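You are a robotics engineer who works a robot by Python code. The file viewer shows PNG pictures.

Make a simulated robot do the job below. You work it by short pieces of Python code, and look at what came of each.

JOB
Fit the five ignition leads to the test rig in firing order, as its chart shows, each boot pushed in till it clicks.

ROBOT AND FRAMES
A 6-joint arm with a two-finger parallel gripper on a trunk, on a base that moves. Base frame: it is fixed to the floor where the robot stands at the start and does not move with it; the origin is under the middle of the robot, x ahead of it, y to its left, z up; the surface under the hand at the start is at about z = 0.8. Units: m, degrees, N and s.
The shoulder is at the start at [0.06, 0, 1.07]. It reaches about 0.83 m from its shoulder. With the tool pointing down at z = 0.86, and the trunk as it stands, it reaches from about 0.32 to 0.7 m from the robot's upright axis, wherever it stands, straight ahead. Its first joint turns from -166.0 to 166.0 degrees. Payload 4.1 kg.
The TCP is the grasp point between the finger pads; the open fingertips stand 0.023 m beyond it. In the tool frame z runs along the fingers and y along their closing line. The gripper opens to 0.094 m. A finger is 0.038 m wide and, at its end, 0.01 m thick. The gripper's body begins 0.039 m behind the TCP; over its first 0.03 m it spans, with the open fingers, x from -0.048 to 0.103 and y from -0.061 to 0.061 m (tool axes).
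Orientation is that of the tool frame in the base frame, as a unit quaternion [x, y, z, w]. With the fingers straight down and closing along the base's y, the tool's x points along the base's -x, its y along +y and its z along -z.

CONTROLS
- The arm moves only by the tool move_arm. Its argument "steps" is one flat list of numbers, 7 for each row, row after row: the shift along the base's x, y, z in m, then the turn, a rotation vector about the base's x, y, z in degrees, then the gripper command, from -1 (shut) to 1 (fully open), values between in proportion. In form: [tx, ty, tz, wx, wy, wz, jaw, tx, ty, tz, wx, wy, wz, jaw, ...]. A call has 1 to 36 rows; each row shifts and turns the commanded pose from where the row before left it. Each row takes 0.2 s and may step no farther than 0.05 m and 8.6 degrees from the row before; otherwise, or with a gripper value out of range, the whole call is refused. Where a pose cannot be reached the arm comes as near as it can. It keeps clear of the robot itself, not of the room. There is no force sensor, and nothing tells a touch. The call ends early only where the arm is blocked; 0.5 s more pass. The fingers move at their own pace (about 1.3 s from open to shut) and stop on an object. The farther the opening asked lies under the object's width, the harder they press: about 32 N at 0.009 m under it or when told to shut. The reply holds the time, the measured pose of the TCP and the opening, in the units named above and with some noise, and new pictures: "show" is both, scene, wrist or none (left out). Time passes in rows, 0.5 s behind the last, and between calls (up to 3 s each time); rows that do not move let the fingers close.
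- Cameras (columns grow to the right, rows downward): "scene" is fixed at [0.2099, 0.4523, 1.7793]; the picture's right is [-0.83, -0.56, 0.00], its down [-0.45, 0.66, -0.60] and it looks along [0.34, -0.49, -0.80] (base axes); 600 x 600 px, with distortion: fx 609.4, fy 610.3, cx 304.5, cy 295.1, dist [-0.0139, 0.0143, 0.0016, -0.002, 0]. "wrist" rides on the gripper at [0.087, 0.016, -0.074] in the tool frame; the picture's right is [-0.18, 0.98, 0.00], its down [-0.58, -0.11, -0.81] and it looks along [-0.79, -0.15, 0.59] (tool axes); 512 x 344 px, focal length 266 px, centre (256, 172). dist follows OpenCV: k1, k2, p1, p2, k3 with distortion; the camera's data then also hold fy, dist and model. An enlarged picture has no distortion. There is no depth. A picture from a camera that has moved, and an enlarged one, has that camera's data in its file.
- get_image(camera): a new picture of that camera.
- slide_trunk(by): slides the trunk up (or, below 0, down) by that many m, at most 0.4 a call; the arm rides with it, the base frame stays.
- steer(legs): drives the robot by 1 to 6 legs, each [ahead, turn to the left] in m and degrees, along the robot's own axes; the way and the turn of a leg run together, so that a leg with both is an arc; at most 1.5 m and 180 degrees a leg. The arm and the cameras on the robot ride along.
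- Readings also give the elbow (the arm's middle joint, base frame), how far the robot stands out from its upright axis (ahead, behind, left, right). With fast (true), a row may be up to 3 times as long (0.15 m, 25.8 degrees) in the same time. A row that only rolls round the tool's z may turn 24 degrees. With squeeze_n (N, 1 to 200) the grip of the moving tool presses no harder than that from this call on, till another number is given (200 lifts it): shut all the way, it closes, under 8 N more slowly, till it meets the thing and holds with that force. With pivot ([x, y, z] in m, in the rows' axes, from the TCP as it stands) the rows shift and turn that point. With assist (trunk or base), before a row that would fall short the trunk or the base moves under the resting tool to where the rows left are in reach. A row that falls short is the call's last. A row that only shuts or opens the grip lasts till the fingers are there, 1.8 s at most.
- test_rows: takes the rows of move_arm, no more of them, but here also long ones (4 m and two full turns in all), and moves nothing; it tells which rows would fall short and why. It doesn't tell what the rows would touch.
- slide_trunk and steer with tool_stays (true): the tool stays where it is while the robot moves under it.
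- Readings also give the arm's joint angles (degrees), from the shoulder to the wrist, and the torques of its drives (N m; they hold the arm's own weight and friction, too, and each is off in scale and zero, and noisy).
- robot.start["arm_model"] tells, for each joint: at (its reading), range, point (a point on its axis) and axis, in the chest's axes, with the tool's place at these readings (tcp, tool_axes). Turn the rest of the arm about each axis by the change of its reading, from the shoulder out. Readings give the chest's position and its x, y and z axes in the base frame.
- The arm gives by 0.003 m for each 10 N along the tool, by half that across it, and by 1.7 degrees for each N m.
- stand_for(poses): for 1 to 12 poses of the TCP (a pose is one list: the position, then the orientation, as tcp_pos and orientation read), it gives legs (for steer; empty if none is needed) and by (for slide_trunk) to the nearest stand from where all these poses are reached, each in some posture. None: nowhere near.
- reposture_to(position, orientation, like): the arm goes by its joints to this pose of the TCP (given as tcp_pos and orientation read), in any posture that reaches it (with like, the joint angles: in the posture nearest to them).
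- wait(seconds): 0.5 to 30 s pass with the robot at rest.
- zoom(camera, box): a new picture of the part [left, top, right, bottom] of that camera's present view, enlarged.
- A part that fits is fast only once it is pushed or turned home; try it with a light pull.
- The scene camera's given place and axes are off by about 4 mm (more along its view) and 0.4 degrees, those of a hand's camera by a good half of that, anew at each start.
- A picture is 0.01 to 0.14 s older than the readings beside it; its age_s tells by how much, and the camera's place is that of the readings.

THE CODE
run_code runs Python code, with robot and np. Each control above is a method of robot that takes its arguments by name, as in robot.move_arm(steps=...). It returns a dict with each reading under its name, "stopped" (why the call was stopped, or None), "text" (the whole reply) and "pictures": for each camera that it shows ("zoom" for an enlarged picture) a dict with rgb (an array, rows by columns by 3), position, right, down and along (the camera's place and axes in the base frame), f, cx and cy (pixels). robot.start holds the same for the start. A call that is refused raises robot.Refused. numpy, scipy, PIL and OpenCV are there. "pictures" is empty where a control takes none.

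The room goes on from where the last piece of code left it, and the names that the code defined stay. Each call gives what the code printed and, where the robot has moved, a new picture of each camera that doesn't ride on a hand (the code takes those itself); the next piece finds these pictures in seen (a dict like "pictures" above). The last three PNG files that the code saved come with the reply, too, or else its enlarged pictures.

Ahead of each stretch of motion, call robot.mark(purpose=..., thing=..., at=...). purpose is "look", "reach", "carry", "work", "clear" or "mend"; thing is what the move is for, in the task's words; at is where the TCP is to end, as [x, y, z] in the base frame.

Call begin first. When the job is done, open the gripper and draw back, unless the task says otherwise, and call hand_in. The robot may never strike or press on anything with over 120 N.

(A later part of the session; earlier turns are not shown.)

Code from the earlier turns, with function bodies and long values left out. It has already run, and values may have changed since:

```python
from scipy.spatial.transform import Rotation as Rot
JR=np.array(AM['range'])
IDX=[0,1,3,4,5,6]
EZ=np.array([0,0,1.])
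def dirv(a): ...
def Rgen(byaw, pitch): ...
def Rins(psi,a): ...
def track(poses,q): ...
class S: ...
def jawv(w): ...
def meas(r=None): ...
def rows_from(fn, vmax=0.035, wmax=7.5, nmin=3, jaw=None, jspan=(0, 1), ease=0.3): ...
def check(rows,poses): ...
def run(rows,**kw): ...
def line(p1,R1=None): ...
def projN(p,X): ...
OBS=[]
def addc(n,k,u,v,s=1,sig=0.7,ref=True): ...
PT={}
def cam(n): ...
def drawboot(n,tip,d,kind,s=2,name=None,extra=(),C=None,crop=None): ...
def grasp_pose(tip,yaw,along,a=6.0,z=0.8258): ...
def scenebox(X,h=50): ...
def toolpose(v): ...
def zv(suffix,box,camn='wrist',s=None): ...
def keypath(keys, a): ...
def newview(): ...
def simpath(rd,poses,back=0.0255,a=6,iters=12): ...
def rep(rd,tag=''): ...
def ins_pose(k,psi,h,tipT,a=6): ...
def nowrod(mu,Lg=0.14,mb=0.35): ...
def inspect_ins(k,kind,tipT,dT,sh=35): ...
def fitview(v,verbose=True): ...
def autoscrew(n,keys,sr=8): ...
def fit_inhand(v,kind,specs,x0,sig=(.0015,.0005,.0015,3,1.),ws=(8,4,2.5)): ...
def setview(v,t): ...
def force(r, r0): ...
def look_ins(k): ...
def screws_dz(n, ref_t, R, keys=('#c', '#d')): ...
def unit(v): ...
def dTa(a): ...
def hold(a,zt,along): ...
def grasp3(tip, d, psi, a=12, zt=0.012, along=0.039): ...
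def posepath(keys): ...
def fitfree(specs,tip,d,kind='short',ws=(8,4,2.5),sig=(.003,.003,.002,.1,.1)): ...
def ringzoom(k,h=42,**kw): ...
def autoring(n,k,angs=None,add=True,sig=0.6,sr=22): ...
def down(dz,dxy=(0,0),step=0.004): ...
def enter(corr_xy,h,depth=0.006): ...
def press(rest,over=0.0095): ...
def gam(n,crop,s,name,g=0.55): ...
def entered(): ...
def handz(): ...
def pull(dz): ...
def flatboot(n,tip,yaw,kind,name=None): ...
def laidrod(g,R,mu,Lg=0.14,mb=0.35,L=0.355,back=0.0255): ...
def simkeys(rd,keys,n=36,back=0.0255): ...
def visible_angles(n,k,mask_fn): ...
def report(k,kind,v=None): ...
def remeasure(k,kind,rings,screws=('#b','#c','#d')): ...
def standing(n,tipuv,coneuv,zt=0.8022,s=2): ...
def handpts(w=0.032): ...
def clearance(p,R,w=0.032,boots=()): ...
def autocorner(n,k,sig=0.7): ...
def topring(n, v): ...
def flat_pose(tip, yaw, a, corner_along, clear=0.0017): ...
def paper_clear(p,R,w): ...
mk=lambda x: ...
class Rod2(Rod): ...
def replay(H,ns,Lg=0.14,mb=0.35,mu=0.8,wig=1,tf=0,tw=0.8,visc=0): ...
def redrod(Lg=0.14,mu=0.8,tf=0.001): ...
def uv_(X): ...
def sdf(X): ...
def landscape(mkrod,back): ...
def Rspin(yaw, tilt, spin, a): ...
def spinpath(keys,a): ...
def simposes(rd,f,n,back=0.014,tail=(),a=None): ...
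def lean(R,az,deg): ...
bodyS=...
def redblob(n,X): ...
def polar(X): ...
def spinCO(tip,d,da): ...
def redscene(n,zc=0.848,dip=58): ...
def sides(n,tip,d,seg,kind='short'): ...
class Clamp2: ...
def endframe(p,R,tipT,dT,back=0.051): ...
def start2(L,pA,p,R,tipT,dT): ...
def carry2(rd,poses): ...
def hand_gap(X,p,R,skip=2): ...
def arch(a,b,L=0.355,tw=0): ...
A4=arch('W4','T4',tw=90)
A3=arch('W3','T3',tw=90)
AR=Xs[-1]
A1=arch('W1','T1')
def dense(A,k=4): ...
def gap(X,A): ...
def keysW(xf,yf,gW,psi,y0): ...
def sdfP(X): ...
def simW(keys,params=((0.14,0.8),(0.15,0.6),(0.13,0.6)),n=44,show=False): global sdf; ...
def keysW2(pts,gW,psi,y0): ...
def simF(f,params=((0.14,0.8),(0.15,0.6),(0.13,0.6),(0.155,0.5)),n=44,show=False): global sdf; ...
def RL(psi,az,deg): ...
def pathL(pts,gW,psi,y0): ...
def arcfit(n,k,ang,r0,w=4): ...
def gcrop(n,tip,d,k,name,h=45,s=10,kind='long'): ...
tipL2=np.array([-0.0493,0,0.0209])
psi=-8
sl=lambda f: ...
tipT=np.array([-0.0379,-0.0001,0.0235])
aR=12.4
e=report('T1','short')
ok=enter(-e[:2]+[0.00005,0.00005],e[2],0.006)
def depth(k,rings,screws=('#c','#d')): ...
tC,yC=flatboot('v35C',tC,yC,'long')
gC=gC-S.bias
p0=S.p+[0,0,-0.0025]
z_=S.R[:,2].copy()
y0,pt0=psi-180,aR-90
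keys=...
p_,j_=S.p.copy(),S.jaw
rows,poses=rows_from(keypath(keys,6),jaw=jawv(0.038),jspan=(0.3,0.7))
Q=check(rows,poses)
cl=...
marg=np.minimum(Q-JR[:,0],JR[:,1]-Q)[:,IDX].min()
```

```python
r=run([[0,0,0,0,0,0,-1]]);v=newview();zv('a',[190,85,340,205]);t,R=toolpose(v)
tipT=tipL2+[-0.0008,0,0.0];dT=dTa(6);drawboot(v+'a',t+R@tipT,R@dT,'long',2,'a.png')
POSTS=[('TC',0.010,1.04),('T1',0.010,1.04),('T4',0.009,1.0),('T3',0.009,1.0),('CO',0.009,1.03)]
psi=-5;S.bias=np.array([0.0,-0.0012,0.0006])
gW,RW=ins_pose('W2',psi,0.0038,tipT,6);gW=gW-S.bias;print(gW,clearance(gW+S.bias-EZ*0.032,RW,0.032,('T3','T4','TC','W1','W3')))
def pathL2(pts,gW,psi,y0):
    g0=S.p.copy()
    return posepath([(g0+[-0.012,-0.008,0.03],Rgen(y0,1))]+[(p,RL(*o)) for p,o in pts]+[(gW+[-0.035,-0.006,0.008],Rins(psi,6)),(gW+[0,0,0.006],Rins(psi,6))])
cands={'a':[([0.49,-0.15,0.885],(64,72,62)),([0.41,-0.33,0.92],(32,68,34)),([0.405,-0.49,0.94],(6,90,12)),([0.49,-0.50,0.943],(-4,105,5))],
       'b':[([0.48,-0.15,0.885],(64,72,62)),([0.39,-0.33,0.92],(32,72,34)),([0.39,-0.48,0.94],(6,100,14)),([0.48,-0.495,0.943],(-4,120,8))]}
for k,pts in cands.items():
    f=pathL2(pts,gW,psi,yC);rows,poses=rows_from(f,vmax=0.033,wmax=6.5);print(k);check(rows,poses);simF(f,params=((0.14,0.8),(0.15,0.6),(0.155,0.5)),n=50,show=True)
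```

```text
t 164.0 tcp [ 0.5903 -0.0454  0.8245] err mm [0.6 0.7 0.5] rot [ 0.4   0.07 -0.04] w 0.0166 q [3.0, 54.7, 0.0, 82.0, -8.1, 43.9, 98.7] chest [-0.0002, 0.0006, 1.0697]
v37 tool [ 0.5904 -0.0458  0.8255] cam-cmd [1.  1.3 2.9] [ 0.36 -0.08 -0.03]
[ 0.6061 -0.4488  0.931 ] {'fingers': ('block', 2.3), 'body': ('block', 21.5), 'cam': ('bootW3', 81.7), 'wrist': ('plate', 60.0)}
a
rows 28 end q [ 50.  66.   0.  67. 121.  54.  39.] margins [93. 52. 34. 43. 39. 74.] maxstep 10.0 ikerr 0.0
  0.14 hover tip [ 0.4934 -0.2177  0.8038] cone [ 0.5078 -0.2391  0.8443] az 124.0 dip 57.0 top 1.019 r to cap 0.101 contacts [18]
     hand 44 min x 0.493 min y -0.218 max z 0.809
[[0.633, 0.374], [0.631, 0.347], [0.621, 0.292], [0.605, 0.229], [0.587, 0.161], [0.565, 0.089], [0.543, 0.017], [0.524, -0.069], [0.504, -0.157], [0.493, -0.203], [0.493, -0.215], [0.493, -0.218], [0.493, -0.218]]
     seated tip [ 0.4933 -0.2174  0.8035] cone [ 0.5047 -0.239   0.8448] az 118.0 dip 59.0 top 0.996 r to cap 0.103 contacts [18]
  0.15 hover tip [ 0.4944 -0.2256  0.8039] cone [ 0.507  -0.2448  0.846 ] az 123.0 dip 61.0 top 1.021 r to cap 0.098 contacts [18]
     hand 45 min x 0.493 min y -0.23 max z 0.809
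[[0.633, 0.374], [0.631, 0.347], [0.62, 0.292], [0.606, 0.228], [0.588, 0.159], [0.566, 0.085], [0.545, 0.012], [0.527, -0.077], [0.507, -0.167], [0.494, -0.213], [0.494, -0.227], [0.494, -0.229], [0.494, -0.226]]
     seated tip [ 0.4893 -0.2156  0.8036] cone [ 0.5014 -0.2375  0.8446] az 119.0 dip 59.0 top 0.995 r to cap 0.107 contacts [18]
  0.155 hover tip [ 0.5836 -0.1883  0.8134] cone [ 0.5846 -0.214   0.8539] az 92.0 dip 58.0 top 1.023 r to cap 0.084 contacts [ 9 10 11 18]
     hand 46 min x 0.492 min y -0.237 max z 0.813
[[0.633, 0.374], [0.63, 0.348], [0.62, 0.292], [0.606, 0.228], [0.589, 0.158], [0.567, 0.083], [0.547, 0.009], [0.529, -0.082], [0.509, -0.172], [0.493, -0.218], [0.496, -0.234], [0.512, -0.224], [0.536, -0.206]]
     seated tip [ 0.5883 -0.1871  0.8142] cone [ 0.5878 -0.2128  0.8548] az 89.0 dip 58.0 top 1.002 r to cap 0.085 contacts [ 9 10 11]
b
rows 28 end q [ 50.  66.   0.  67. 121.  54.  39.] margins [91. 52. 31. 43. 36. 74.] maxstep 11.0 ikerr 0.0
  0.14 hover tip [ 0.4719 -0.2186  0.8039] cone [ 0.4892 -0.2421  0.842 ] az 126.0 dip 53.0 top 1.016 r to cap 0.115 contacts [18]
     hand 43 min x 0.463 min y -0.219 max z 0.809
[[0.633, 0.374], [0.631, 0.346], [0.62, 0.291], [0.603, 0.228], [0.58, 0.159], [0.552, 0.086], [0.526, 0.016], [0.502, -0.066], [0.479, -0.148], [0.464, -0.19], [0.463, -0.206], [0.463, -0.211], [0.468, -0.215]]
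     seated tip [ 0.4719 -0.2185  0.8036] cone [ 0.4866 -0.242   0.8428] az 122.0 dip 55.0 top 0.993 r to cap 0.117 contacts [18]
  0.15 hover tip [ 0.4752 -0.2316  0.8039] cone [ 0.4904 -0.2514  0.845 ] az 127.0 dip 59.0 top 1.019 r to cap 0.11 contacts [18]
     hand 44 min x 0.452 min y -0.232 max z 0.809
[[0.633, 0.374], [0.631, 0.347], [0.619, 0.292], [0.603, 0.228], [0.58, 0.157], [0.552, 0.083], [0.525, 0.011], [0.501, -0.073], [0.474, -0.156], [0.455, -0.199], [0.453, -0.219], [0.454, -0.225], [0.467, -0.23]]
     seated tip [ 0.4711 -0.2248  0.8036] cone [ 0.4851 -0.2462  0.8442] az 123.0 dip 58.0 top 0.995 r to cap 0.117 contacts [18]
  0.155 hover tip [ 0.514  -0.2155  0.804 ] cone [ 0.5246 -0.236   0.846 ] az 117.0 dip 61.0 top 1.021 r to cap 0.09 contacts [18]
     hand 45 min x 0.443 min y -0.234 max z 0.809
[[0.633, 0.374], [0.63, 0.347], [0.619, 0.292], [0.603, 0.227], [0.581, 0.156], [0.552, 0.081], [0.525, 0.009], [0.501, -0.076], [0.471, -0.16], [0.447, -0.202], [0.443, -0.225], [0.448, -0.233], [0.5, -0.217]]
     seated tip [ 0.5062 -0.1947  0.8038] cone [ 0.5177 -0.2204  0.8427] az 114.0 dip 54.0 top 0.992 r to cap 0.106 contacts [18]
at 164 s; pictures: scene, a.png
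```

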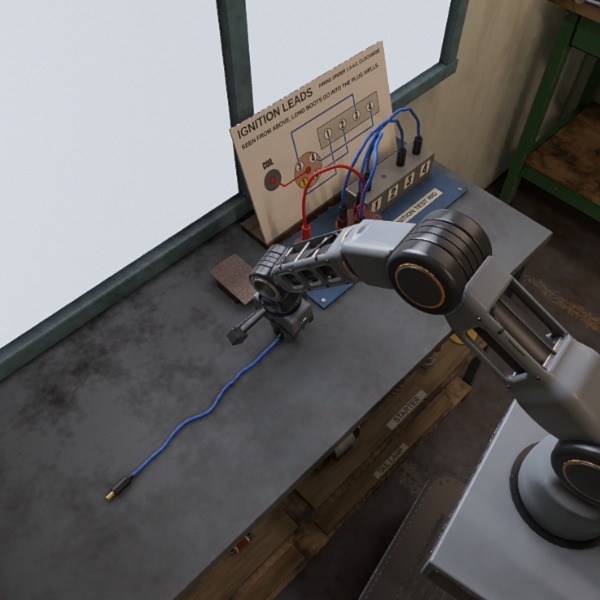

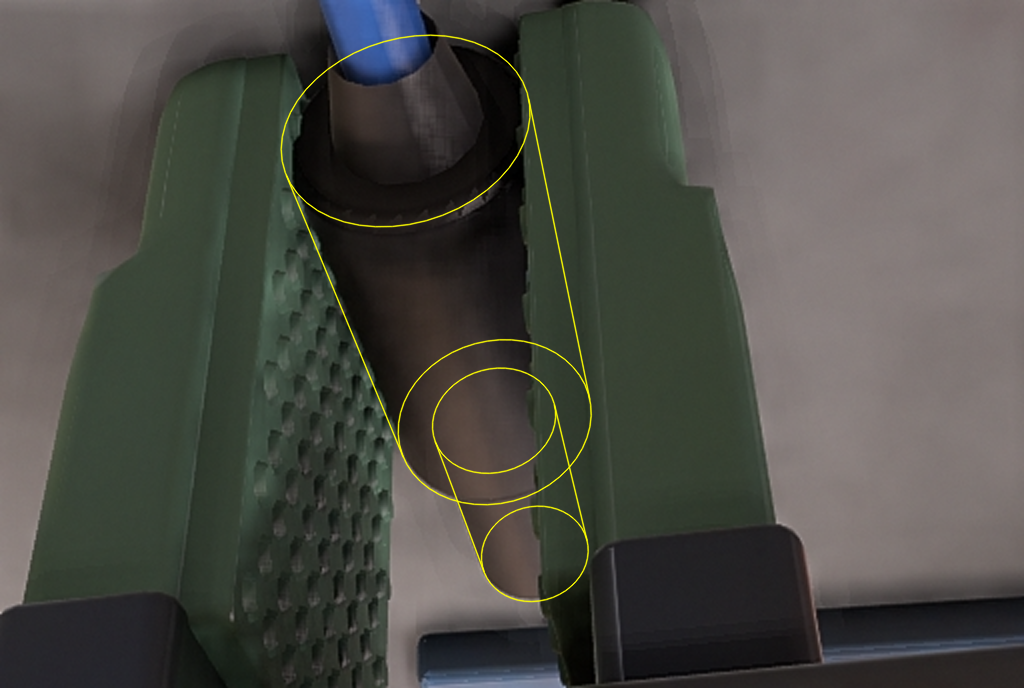

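```python
f=pathL2(cands['b'],gW,psi,yC);rows,poses=rows_from(f,vmax=0.032,wmax=6.5);Q=check(rows,poses)
cl=[min(v[1] for v in clearance(p+S.bias,R,0.0165,('T1','T3','T4','TC','CO','W1','W3','W4')).values()) for p,R in poses];print(cl)
tc=[round(float(sdf((p+S.bias+R@tipT)[None]).min())*1000) for p,R in poses];print(tc)
hg=[min(min(hand_gap(A,p+S.bias,R,1).values()) for A in (A3,A4,AR,A1)) for p,R in poses];print(hg)
marg=np.minimum(Q-JR[:,0],JR[:,1]-Q)[:,IDX].min()
if marg>4 and min(cl[2:])>8 and min(tc)>6 and min(hg)>10:
    robot.mark(purpose='carry',thing='long boot of the ignition lead to plug well 2',at=[float(x) for x in gW])
    r=run(list(rows)+down(-0.006,step=0.003));rfree=r;v=newview();inspect_ins('W2','long',tipT,dT)
```

```text
rows 29 end q [ 50.  66.   0.  67. 121.  54.  39.] margins [91. 52. 31. 43. 36. 74.] maxstep 10.0 ikerr 0.0
[4.8, 19.9, 36.6, 43.5, 46.4, 50.4, 53.9, 58.7, 63.3, 67.7, 72.3, 76.9, 81.7, 86.6, 91.5, 96.6, 95.5, 94.4, 93.8, 93.7, 94.1, 94.5, 93.2, 70.5, 49.8, 31.4, 23.7, 24.3, 23.5]
[13, 26, 35, 40, 44, 45, 47, 50, 53, 56, 60, 63, 67, 70, 74, 77, 81, 85, 88, 91, 92, 87, 84, 59, 38, 17, 11, 10, 10]
[105, 98, 85, 79, 91, 79, 81, 92, 99, 108, 125, 140, 147, 156, 168, 183, 197, 197, 193, 190, 164, 134, 104, 78, 52, 31, 24, 24, 24]
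t 170.6 tcp [ 0.6063 -0.4484  0.9312] err mm [0.2 0.4 0.2] rot [ 0.07 -0.08  0.29] w 0.0166 q [49.6, 67.5, 0.0, 66.0, 120.4, 54.5, 39.0] chest [0.0001, 0.0004, 1.0697]
v38 tool [ 0.6057 -0.4498  0.9315] cam-cmd [-2.  -2.8  0.8] [ 0.16 -0.07  0.27]
tip - socket mm [-0.35  0.36  3.72] axis [ 0.0013  0.0028 -1.    ]
at 171 s; pictures: scene, a.png, b.png, c.png
```

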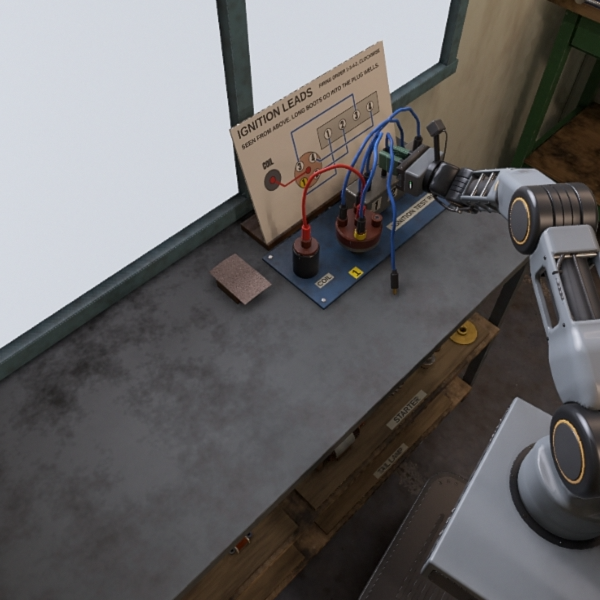

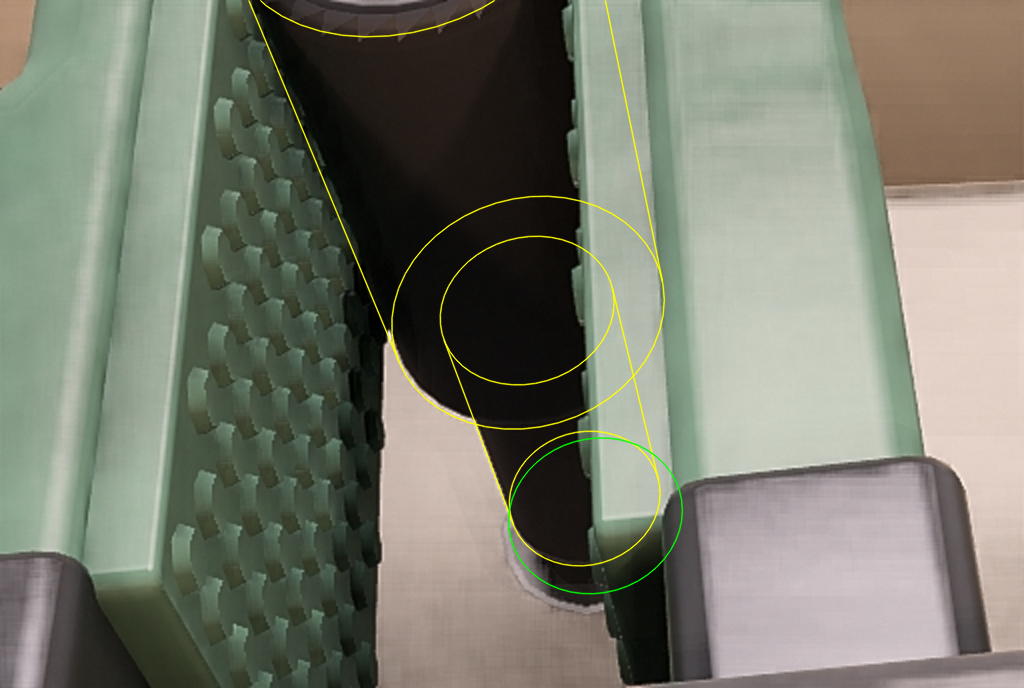

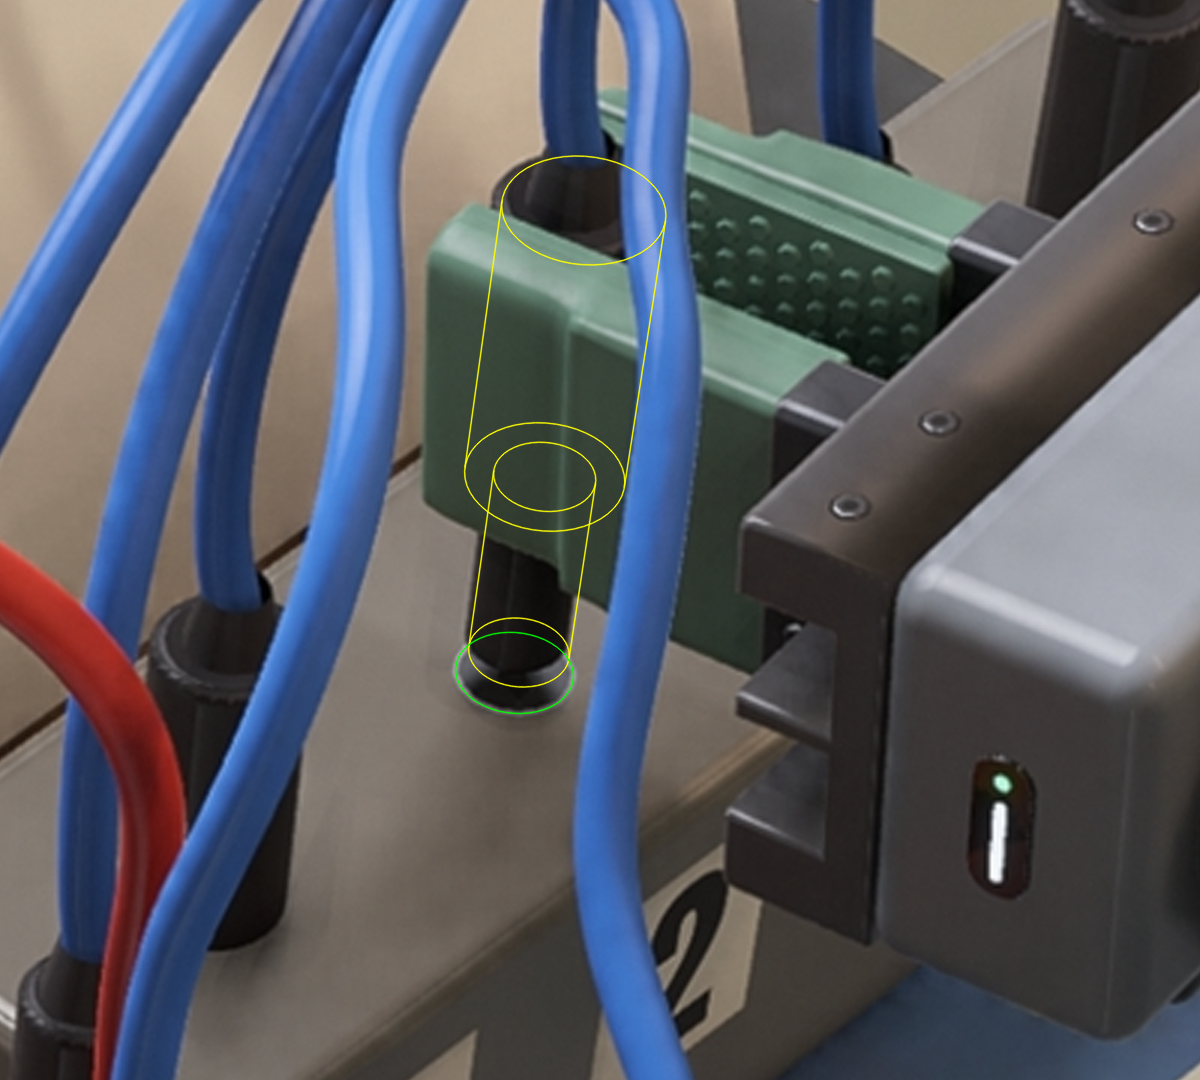

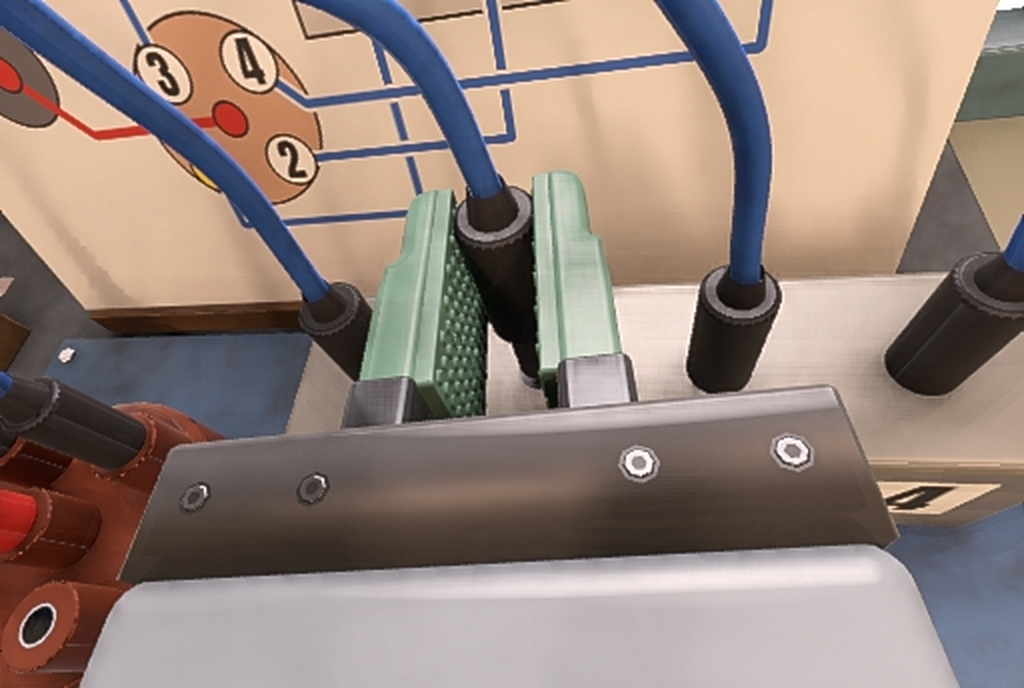

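```python
v='v38'
ringzoom('T2',h=28)
for k,(u,w) in {'#b':(1152,221),'#c':(938,422),'#d':(849,506)}.items(): addc('v38t',k,u+360,w+360,3,0.7,False)
fitview(v)
ang=visible_angles('v38h','W2',lambda uv:(uv[:,0]<296)&(uv[:,1]>266));OBS.append(('v38h','W2',arcfit('v38h','W2',ang,0.0066,3),1.0));fitview(v)
zv('q',scenebox(PT['W2']+EZ*0.008,20),'scene')
x,tT,dT2=fit_inhand(v,'long',{'v38h':[('side',0,1,.004,.016),('rim',1,0,30,85,0.001),('rim',0,0,0,40,0.0007)],'v38q':[('side',0,0,.002,.009),('side',0,1,.002,.012),('rim',0,0,-70,70,0.0007)]},np.r_[tipT,6,0],sig=(.0004,.0003,.0005,0.5,0.3),ws=(5,3,2.5))
print((tT-tipT)*1000);tipT0=tipT.copy();tipT=tT.copy();e=report('W2','long');t,R=toolpose(v);gcrop('v38q',t+R@tipT,R@dT,'W2','c.png',110,4)
```

```text
ring [174.55 190.56] r 4.61 n 60 rms 0.07
    v38rT2 T2 shift mm [-0.89 -0.52  0.  ]
view v38 [ 0.78 -0.48  0.87] [0.   0.01 0.01] res [ 0.   0.1  0.2  0.1  0.5  0.1 -0.2  0.4] true-cmd [ 0.35 -1.54  1.38]
v38h W2 [-0.17 -0.02  6.62] 0.27
view v38 [ 0.81 -0.47  0.91] [-0.01 -0.    0.03] res [ 0.   0.1  0.1 -0.1  0.4  0.  -0.2  0.4 -0.1 -0.6] true-cmd [ 0.38 -1.52  1.41]
fit [-0.0504  0.      0.021   5.9235 -0.1379] med|res| 0.9 sd [0.0001 0.0001 0.0001 0.1945 0.1995]
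[-0.2993  0.0437  0.0857]
tip - socket mm [ 0.51 -0.15  4.32] axis [ 0.0014  0.0026 -1.    ] bias [ 0.38 -1.52  1.41]
at 171 s; pictures: a.png, b.png, c.png
```

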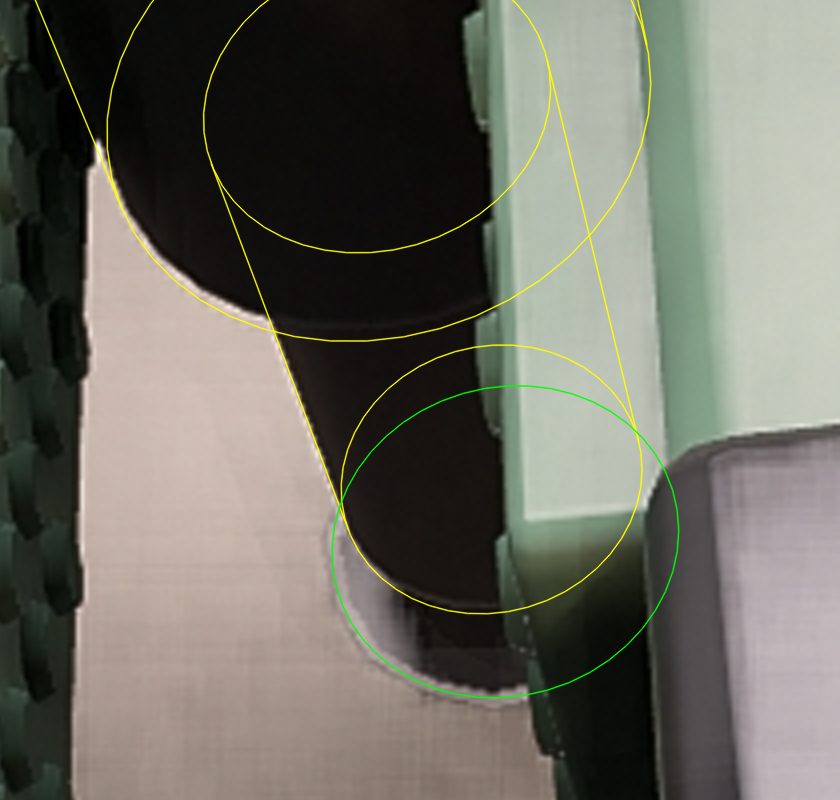

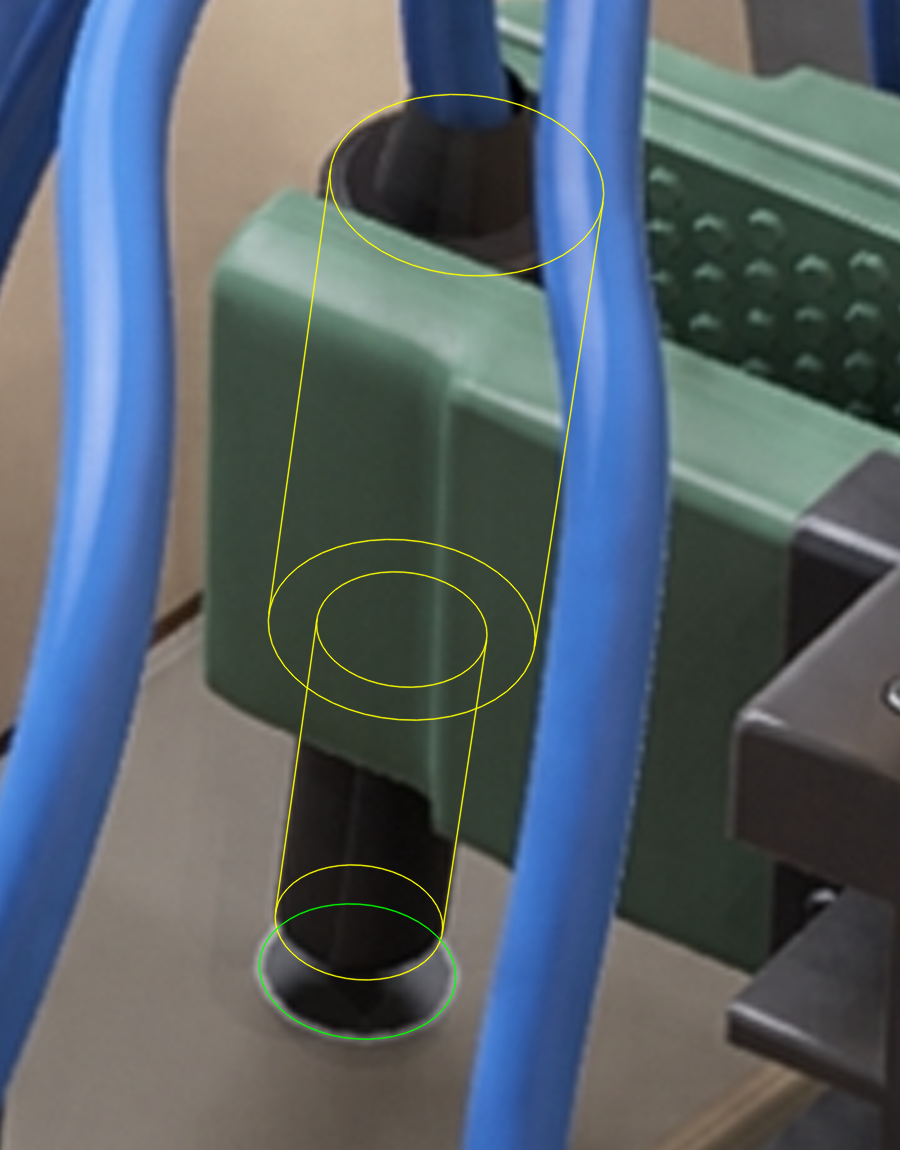

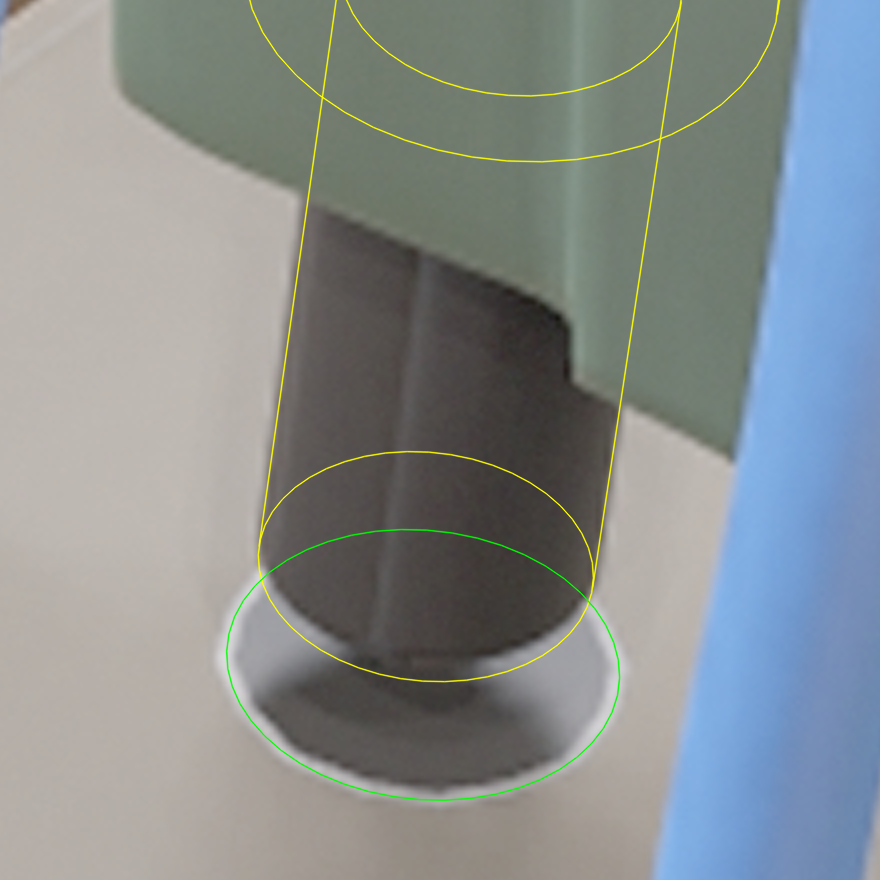

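```python
S.bias=toolpose('v38')[0]-S.p
robot.mark(purpose='work',thing='long boot of the ignition lead into plug well 2',at=[float(x) for x in S.p+[-e[0],-e[1],-e[2]-0.0275]])
ok=enter(-e[:2]+[0.0001,0],e[2],0.006)
if ok:
    press(0.0275-0.006,0.010)
print(ok,handz(),'expected',PT['W2'][2]-0.0275-(S.R@tipT)[2]);look_ins('W2')
```

```text
t 171.8 tcp [ 0.6055 -0.4498  0.9212] err mm [-0.2 -1.2  0.5] rot [ 0.16 -0.08  0.36] w 0.0166 q [49.6, 69.0, 0.0, 65.2, 120.8, 54.8, 38.3] chest [0.0001, 0.0004, 1.0697]
entered? F [ 2.6 -1.8 -0.2] lag mm -0.9
t 173.7 tcp [ 0.6065 -0.4498  0.9001] err mm [ 0.5 -1.2 10.9] rot [-0.12 -0.72  0.3 ] w 0.0166 q [49.6, 72.7, 0.0, 62.5, 121.8, 55.8, 36.9] chest [-0.001, -0.0001, 1.0707]
pressed F [  6.   -3.8 -20.8] lag mm 9.5 over 10.0
True 0.9000331854290177 expected 0.9005965748348957
at 174 s; pictures: scene, c.png, b.png
```

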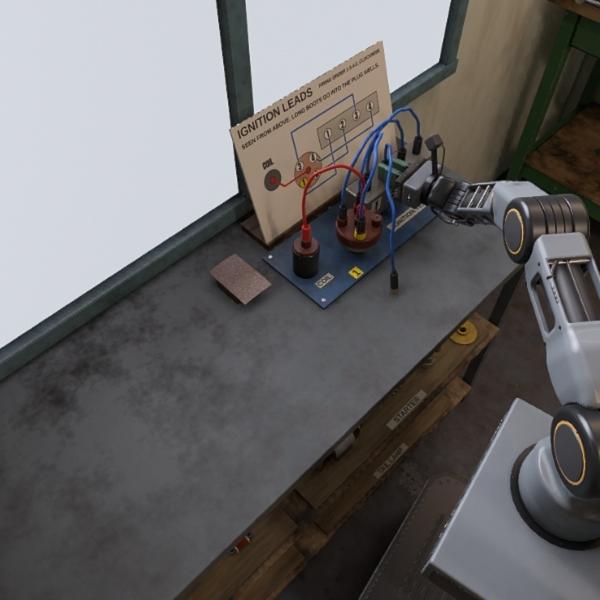

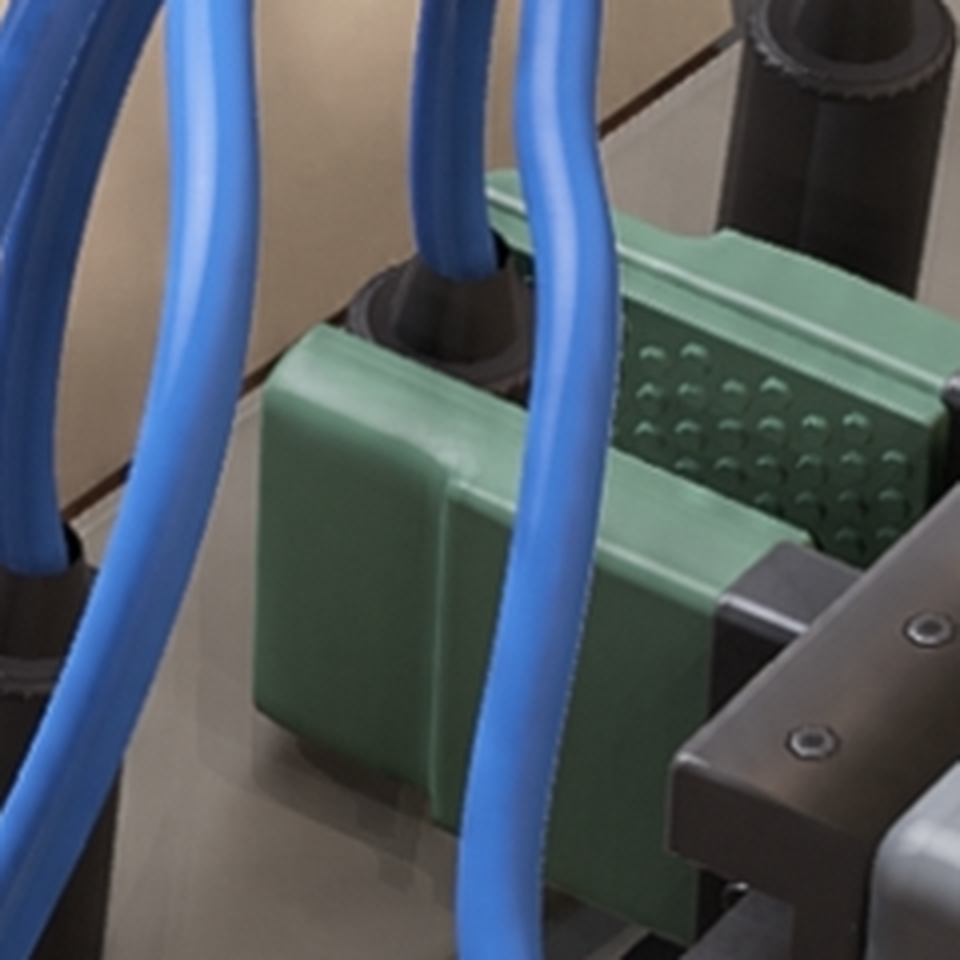

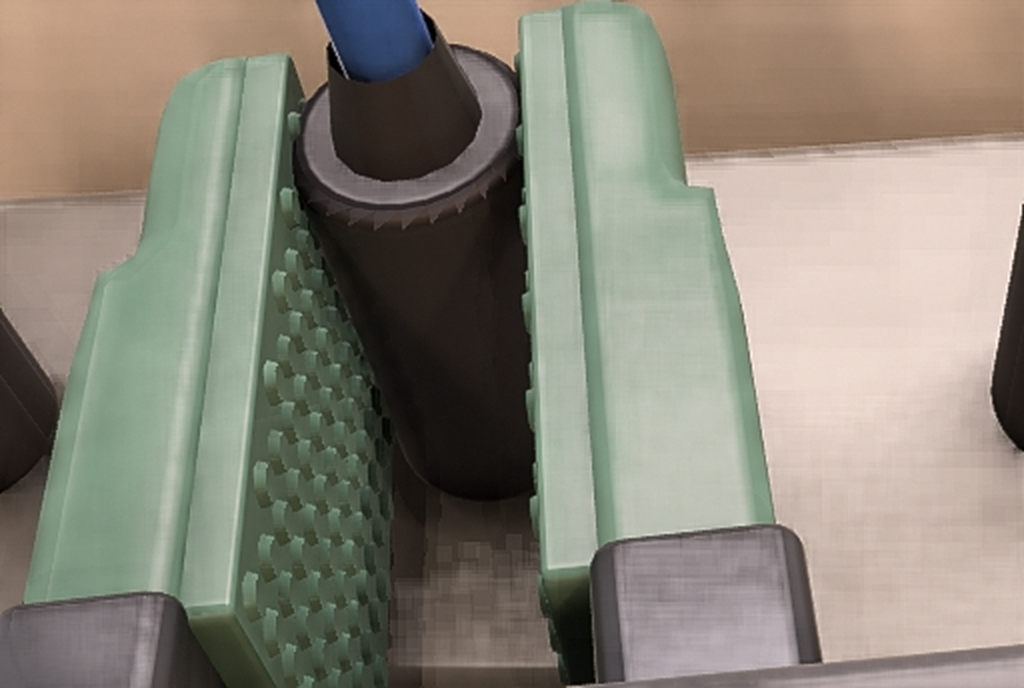

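```python
robot.mark(purpose='work',thing='light pull on the long boot in plug well 2',at=[float(x) for x in S.p+[0,0,0.0142]])
pull(0.0142);print(handz());look_ins('W2')
n=zv('f',[360,247,430,317],'scene',2)
```

```text
t 174.5 tcp [ 0.607  -0.45    0.9004] err mm [ 1.3 -1.4 -3. ] rot [ 0.16 -0.08  0.36] w 0.0166 q [49.6, 71.7, 0.0, 63.6, 121.4, 55.3, 37.3] chest [0.001, 0.0001, 1.0694]
pull F [-2.8  2.6 10. ]
0.90040243935172
at 175 s; pictures: scene, c.png, b.png, v38f.png
```

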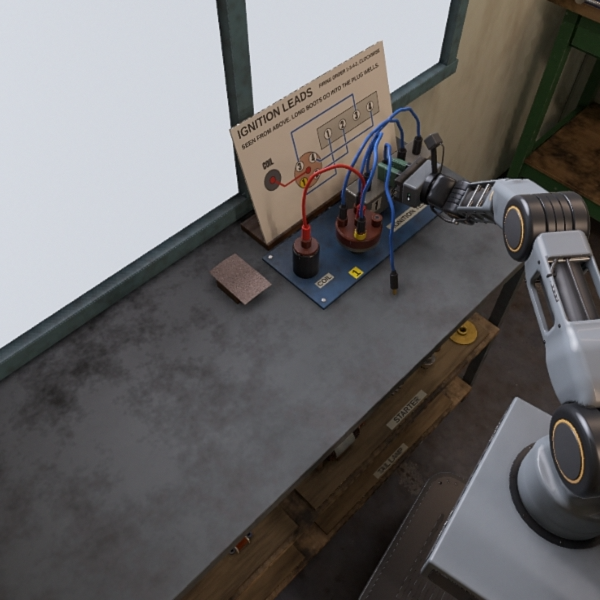

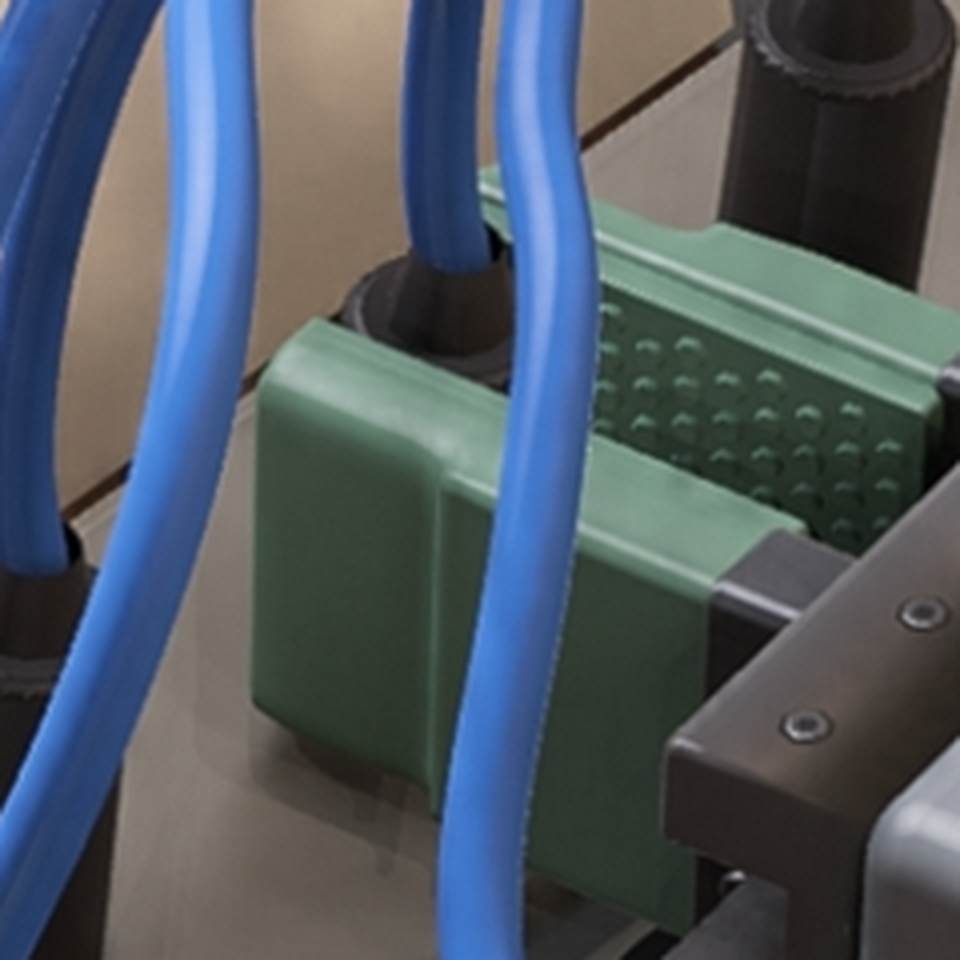

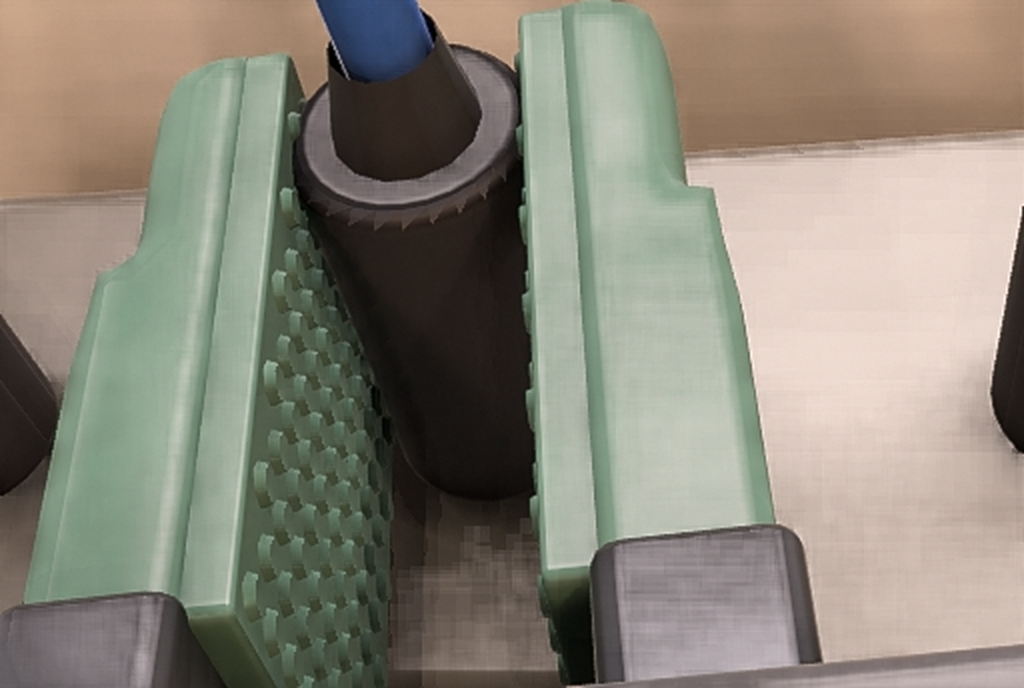

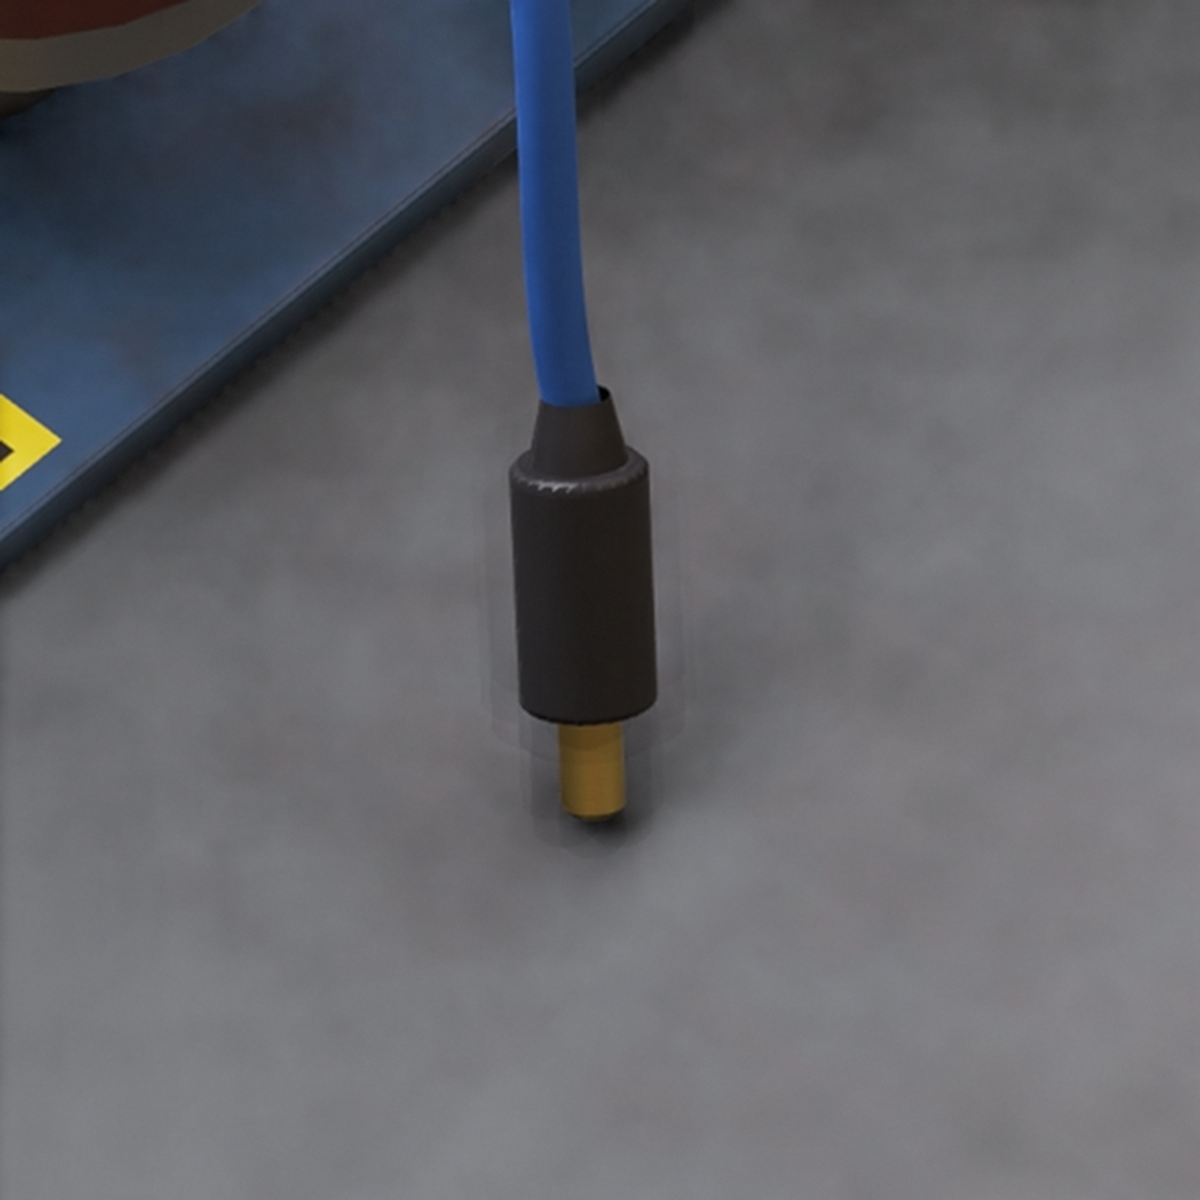

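```python
tip,d=standing('v38f',(593,815),(573,394))
tip,d=fitfree({'v38f':bodyS},tip,d,sig=(.003,.003,.0002,.15,.15))
dd=np.degrees(np.arcsin(-d[2]))-2.2;d=unit(d*[1,1,0])*np.cos(np.radians(dd))-EZ*np.sin(np.radians(dd))
qn=np.array(S.last['joint angles'],float)
for ps in (-18,-14,-10):
    g,Rg=ins_pose('T2',ps,-0.0138,hold(12,0.0155,0.039),12);print(ps,clearance(g,Rg,0.024,('T3','T4','TC','T1')),track([line(g,Rg)(s_) for s_ in np.linspace(0,1,12)],qn)[-1][0].round())
gG,RG=grasp3(tip,d,-15,12,0.015,0.039);print(gG,RG[:,2],clearance(gG,RG,0.036))
rdB=start2(0.355,PT['W2']+EZ*0.047,gG,RG,hold(12,0.015,0.039),dTa(12));Ab=rdB.X.copy()
S.bias=np.array([0.0003,-0.0003,0.0])
pre=gG-RG[:,2]*0.055-S.bias;p0=S.p+[0,0,-0.003];z_=S.R[:,2].copy()
sl=lambda f:Rot.from_rotvec(f*Rot.from_matrix(RG@S.R.T).as_rotvec()).as_matrix()@S.R
p_,j_=S.p.copy(),S.jaw;S.p=p0;S.jaw=jawv(0.032)
f=posepath([(p0-z_*0.035+[0,0,0.002],S.R),(p0-z_*0.085+[0,0,0.006],sl(0.05)),([0.455,-0.36,0.905],sl(0.45)),(pre,RG)])
rows,poses=rows_from(f,jaw=jawv(0.036),jspan=(0.3,0.8));S.p,S.jaw=p_,j_;Q=check(rows,poses)
cl=[min(v[1] for v in clearance(p+S.bias,R,0.034,('T1','T3','T4','TC','W1','W3')).values()) for p,R in poses];hg=[min(hand_gap(Ab[2:],p+S.bias,R,1).values()) for p,R in poses];print(cl,hg)
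marg=np.minimum(Q-JR[:,0],JR[:,1]-Q)[:,IDX].min()
if marg>4 and min(cl)>2 and min(hg)>20:
    robot.mark(purpose='clear',thing='long boot in plug well 2',at=[float(x) for x in p0-z_*0.085])
    run([[0,0,-0.003,0,0,0,jawv(0.032)],[0,0,0,0,0,0,jawv(0.032)]])
    robot.mark(purpose='reach',thing='short boot of the ignition lead for cylinder 2',at=[float(x) for x in gG])
    r=run(rows);v=newview();X=tip-d*0.025;u,w=projN(cam(v),X);zv('h',[u-63,max(0,w-42),u+63,max(0,w-42)+84]);zv('t',scenebox(X,45),'scene')
    drawboot(v+'h',tip,d,'short',2,'a.png');drawboot(v+'t',tip,d,'short',2,'b.png');zv('s',[290,95,450,255],'scene',2)
```

```text
[ 0.4658 -0.2412  0.8022] [ 0.4872 -0.2646  0.8415] [-0.423   0.4633 -0.7787] az 132.0 dip 51.0 True
[ 0.4658 -0.2412  0.8022] [ 0.4925 -0.2784  0.8235] [-0.5288  0.736  -0.4228] az 126.0 dip 25.0 True
fit [ 0.4662 -0.2422  0.8022  0.0813  0.1491] med|res| 0.57 sd [0.0001 0.0002 0.0002 0.0042 0.0074]
tip [ 0.4662 -0.2422  0.8022] dir [-0.3582  0.3381 -0.8703] az 136.7 dip 60.5
-18 {'fingers': ('bootTC', 5.2), 'body': ('bootT1', 39.9), 'cam': ('bootT1', 101.1), 'wrist': ('cap', 88.5)} [ 39.  46.   0. 112. 155.  57.   9.]
-14 {'fingers': ('T2', 5.2), 'body': ('bootT1', 43.2), 'cam': ('bootT1', 102.8), 'wrist': ('cap', 90.2)} [ 41.  46.   0. 110. 149.  57.  12.]
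-10 {'fingers': ('T2', 5.2), 'body': ('bootT1', 46.5), 'cam': ('bootT1', 104.4), 'wrist': ('cap', 91.9)} [ 42.  47.   0. 109. 142.  58.  15.]
[ 0.4693 -0.2559  0.8446] [ 0.7911 -0.0264 -0.6111] {'fingers': ('bench', 8.6), 'body': ('bench', 31.5), 'cam': ('T2', 90.3), 'wrist': ('bench', 54.7)}
rows 12 end q [ 48.  36.   0. 129. 123.  43.  37.] margins [106.  47.  18.  41.  53. 135.] maxstep 9.0 ikerr 0.0
[3.9, 6.7, 17.2, 49.6, 74.0, 73.0, 69.9, 68.8, 58.9, 49.9, 44.3, 42.5] [35, 34, 45, 72, 87, 80, 64, 49, 38, 37, 38, 39]
t 175.5 tcp [ 0.6052 -0.4486  0.9036] err mm [-0.5  0.   3.2] rot [-0.26 -0.23  0.14] w 0.0324 q [49.6, 71.7, 0.0, 63.5, 121.5, 55.3, 36.9] chest [-0.0003, 0.0005, 1.0698]
t 178.3 tcp [ 0.4236 -0.2524  0.8789] err mm [-1.9  1.7  0.7] rot [-0.2  -0.36  0.13] w 0.0367 q [47.9, 35.7, 0.0, 129.3, 123.3, 43.1, 36.5] chest [-0.0004, 0.0005, 1.0697]
v39 tool [ 0.424  -0.2537  0.8787] cam-cmd [-3.7 -0.4  1.2] [-0.17 -0.18  0.04]
at 178 s; pictures: scene, a.png, b.png, v39s.png
```

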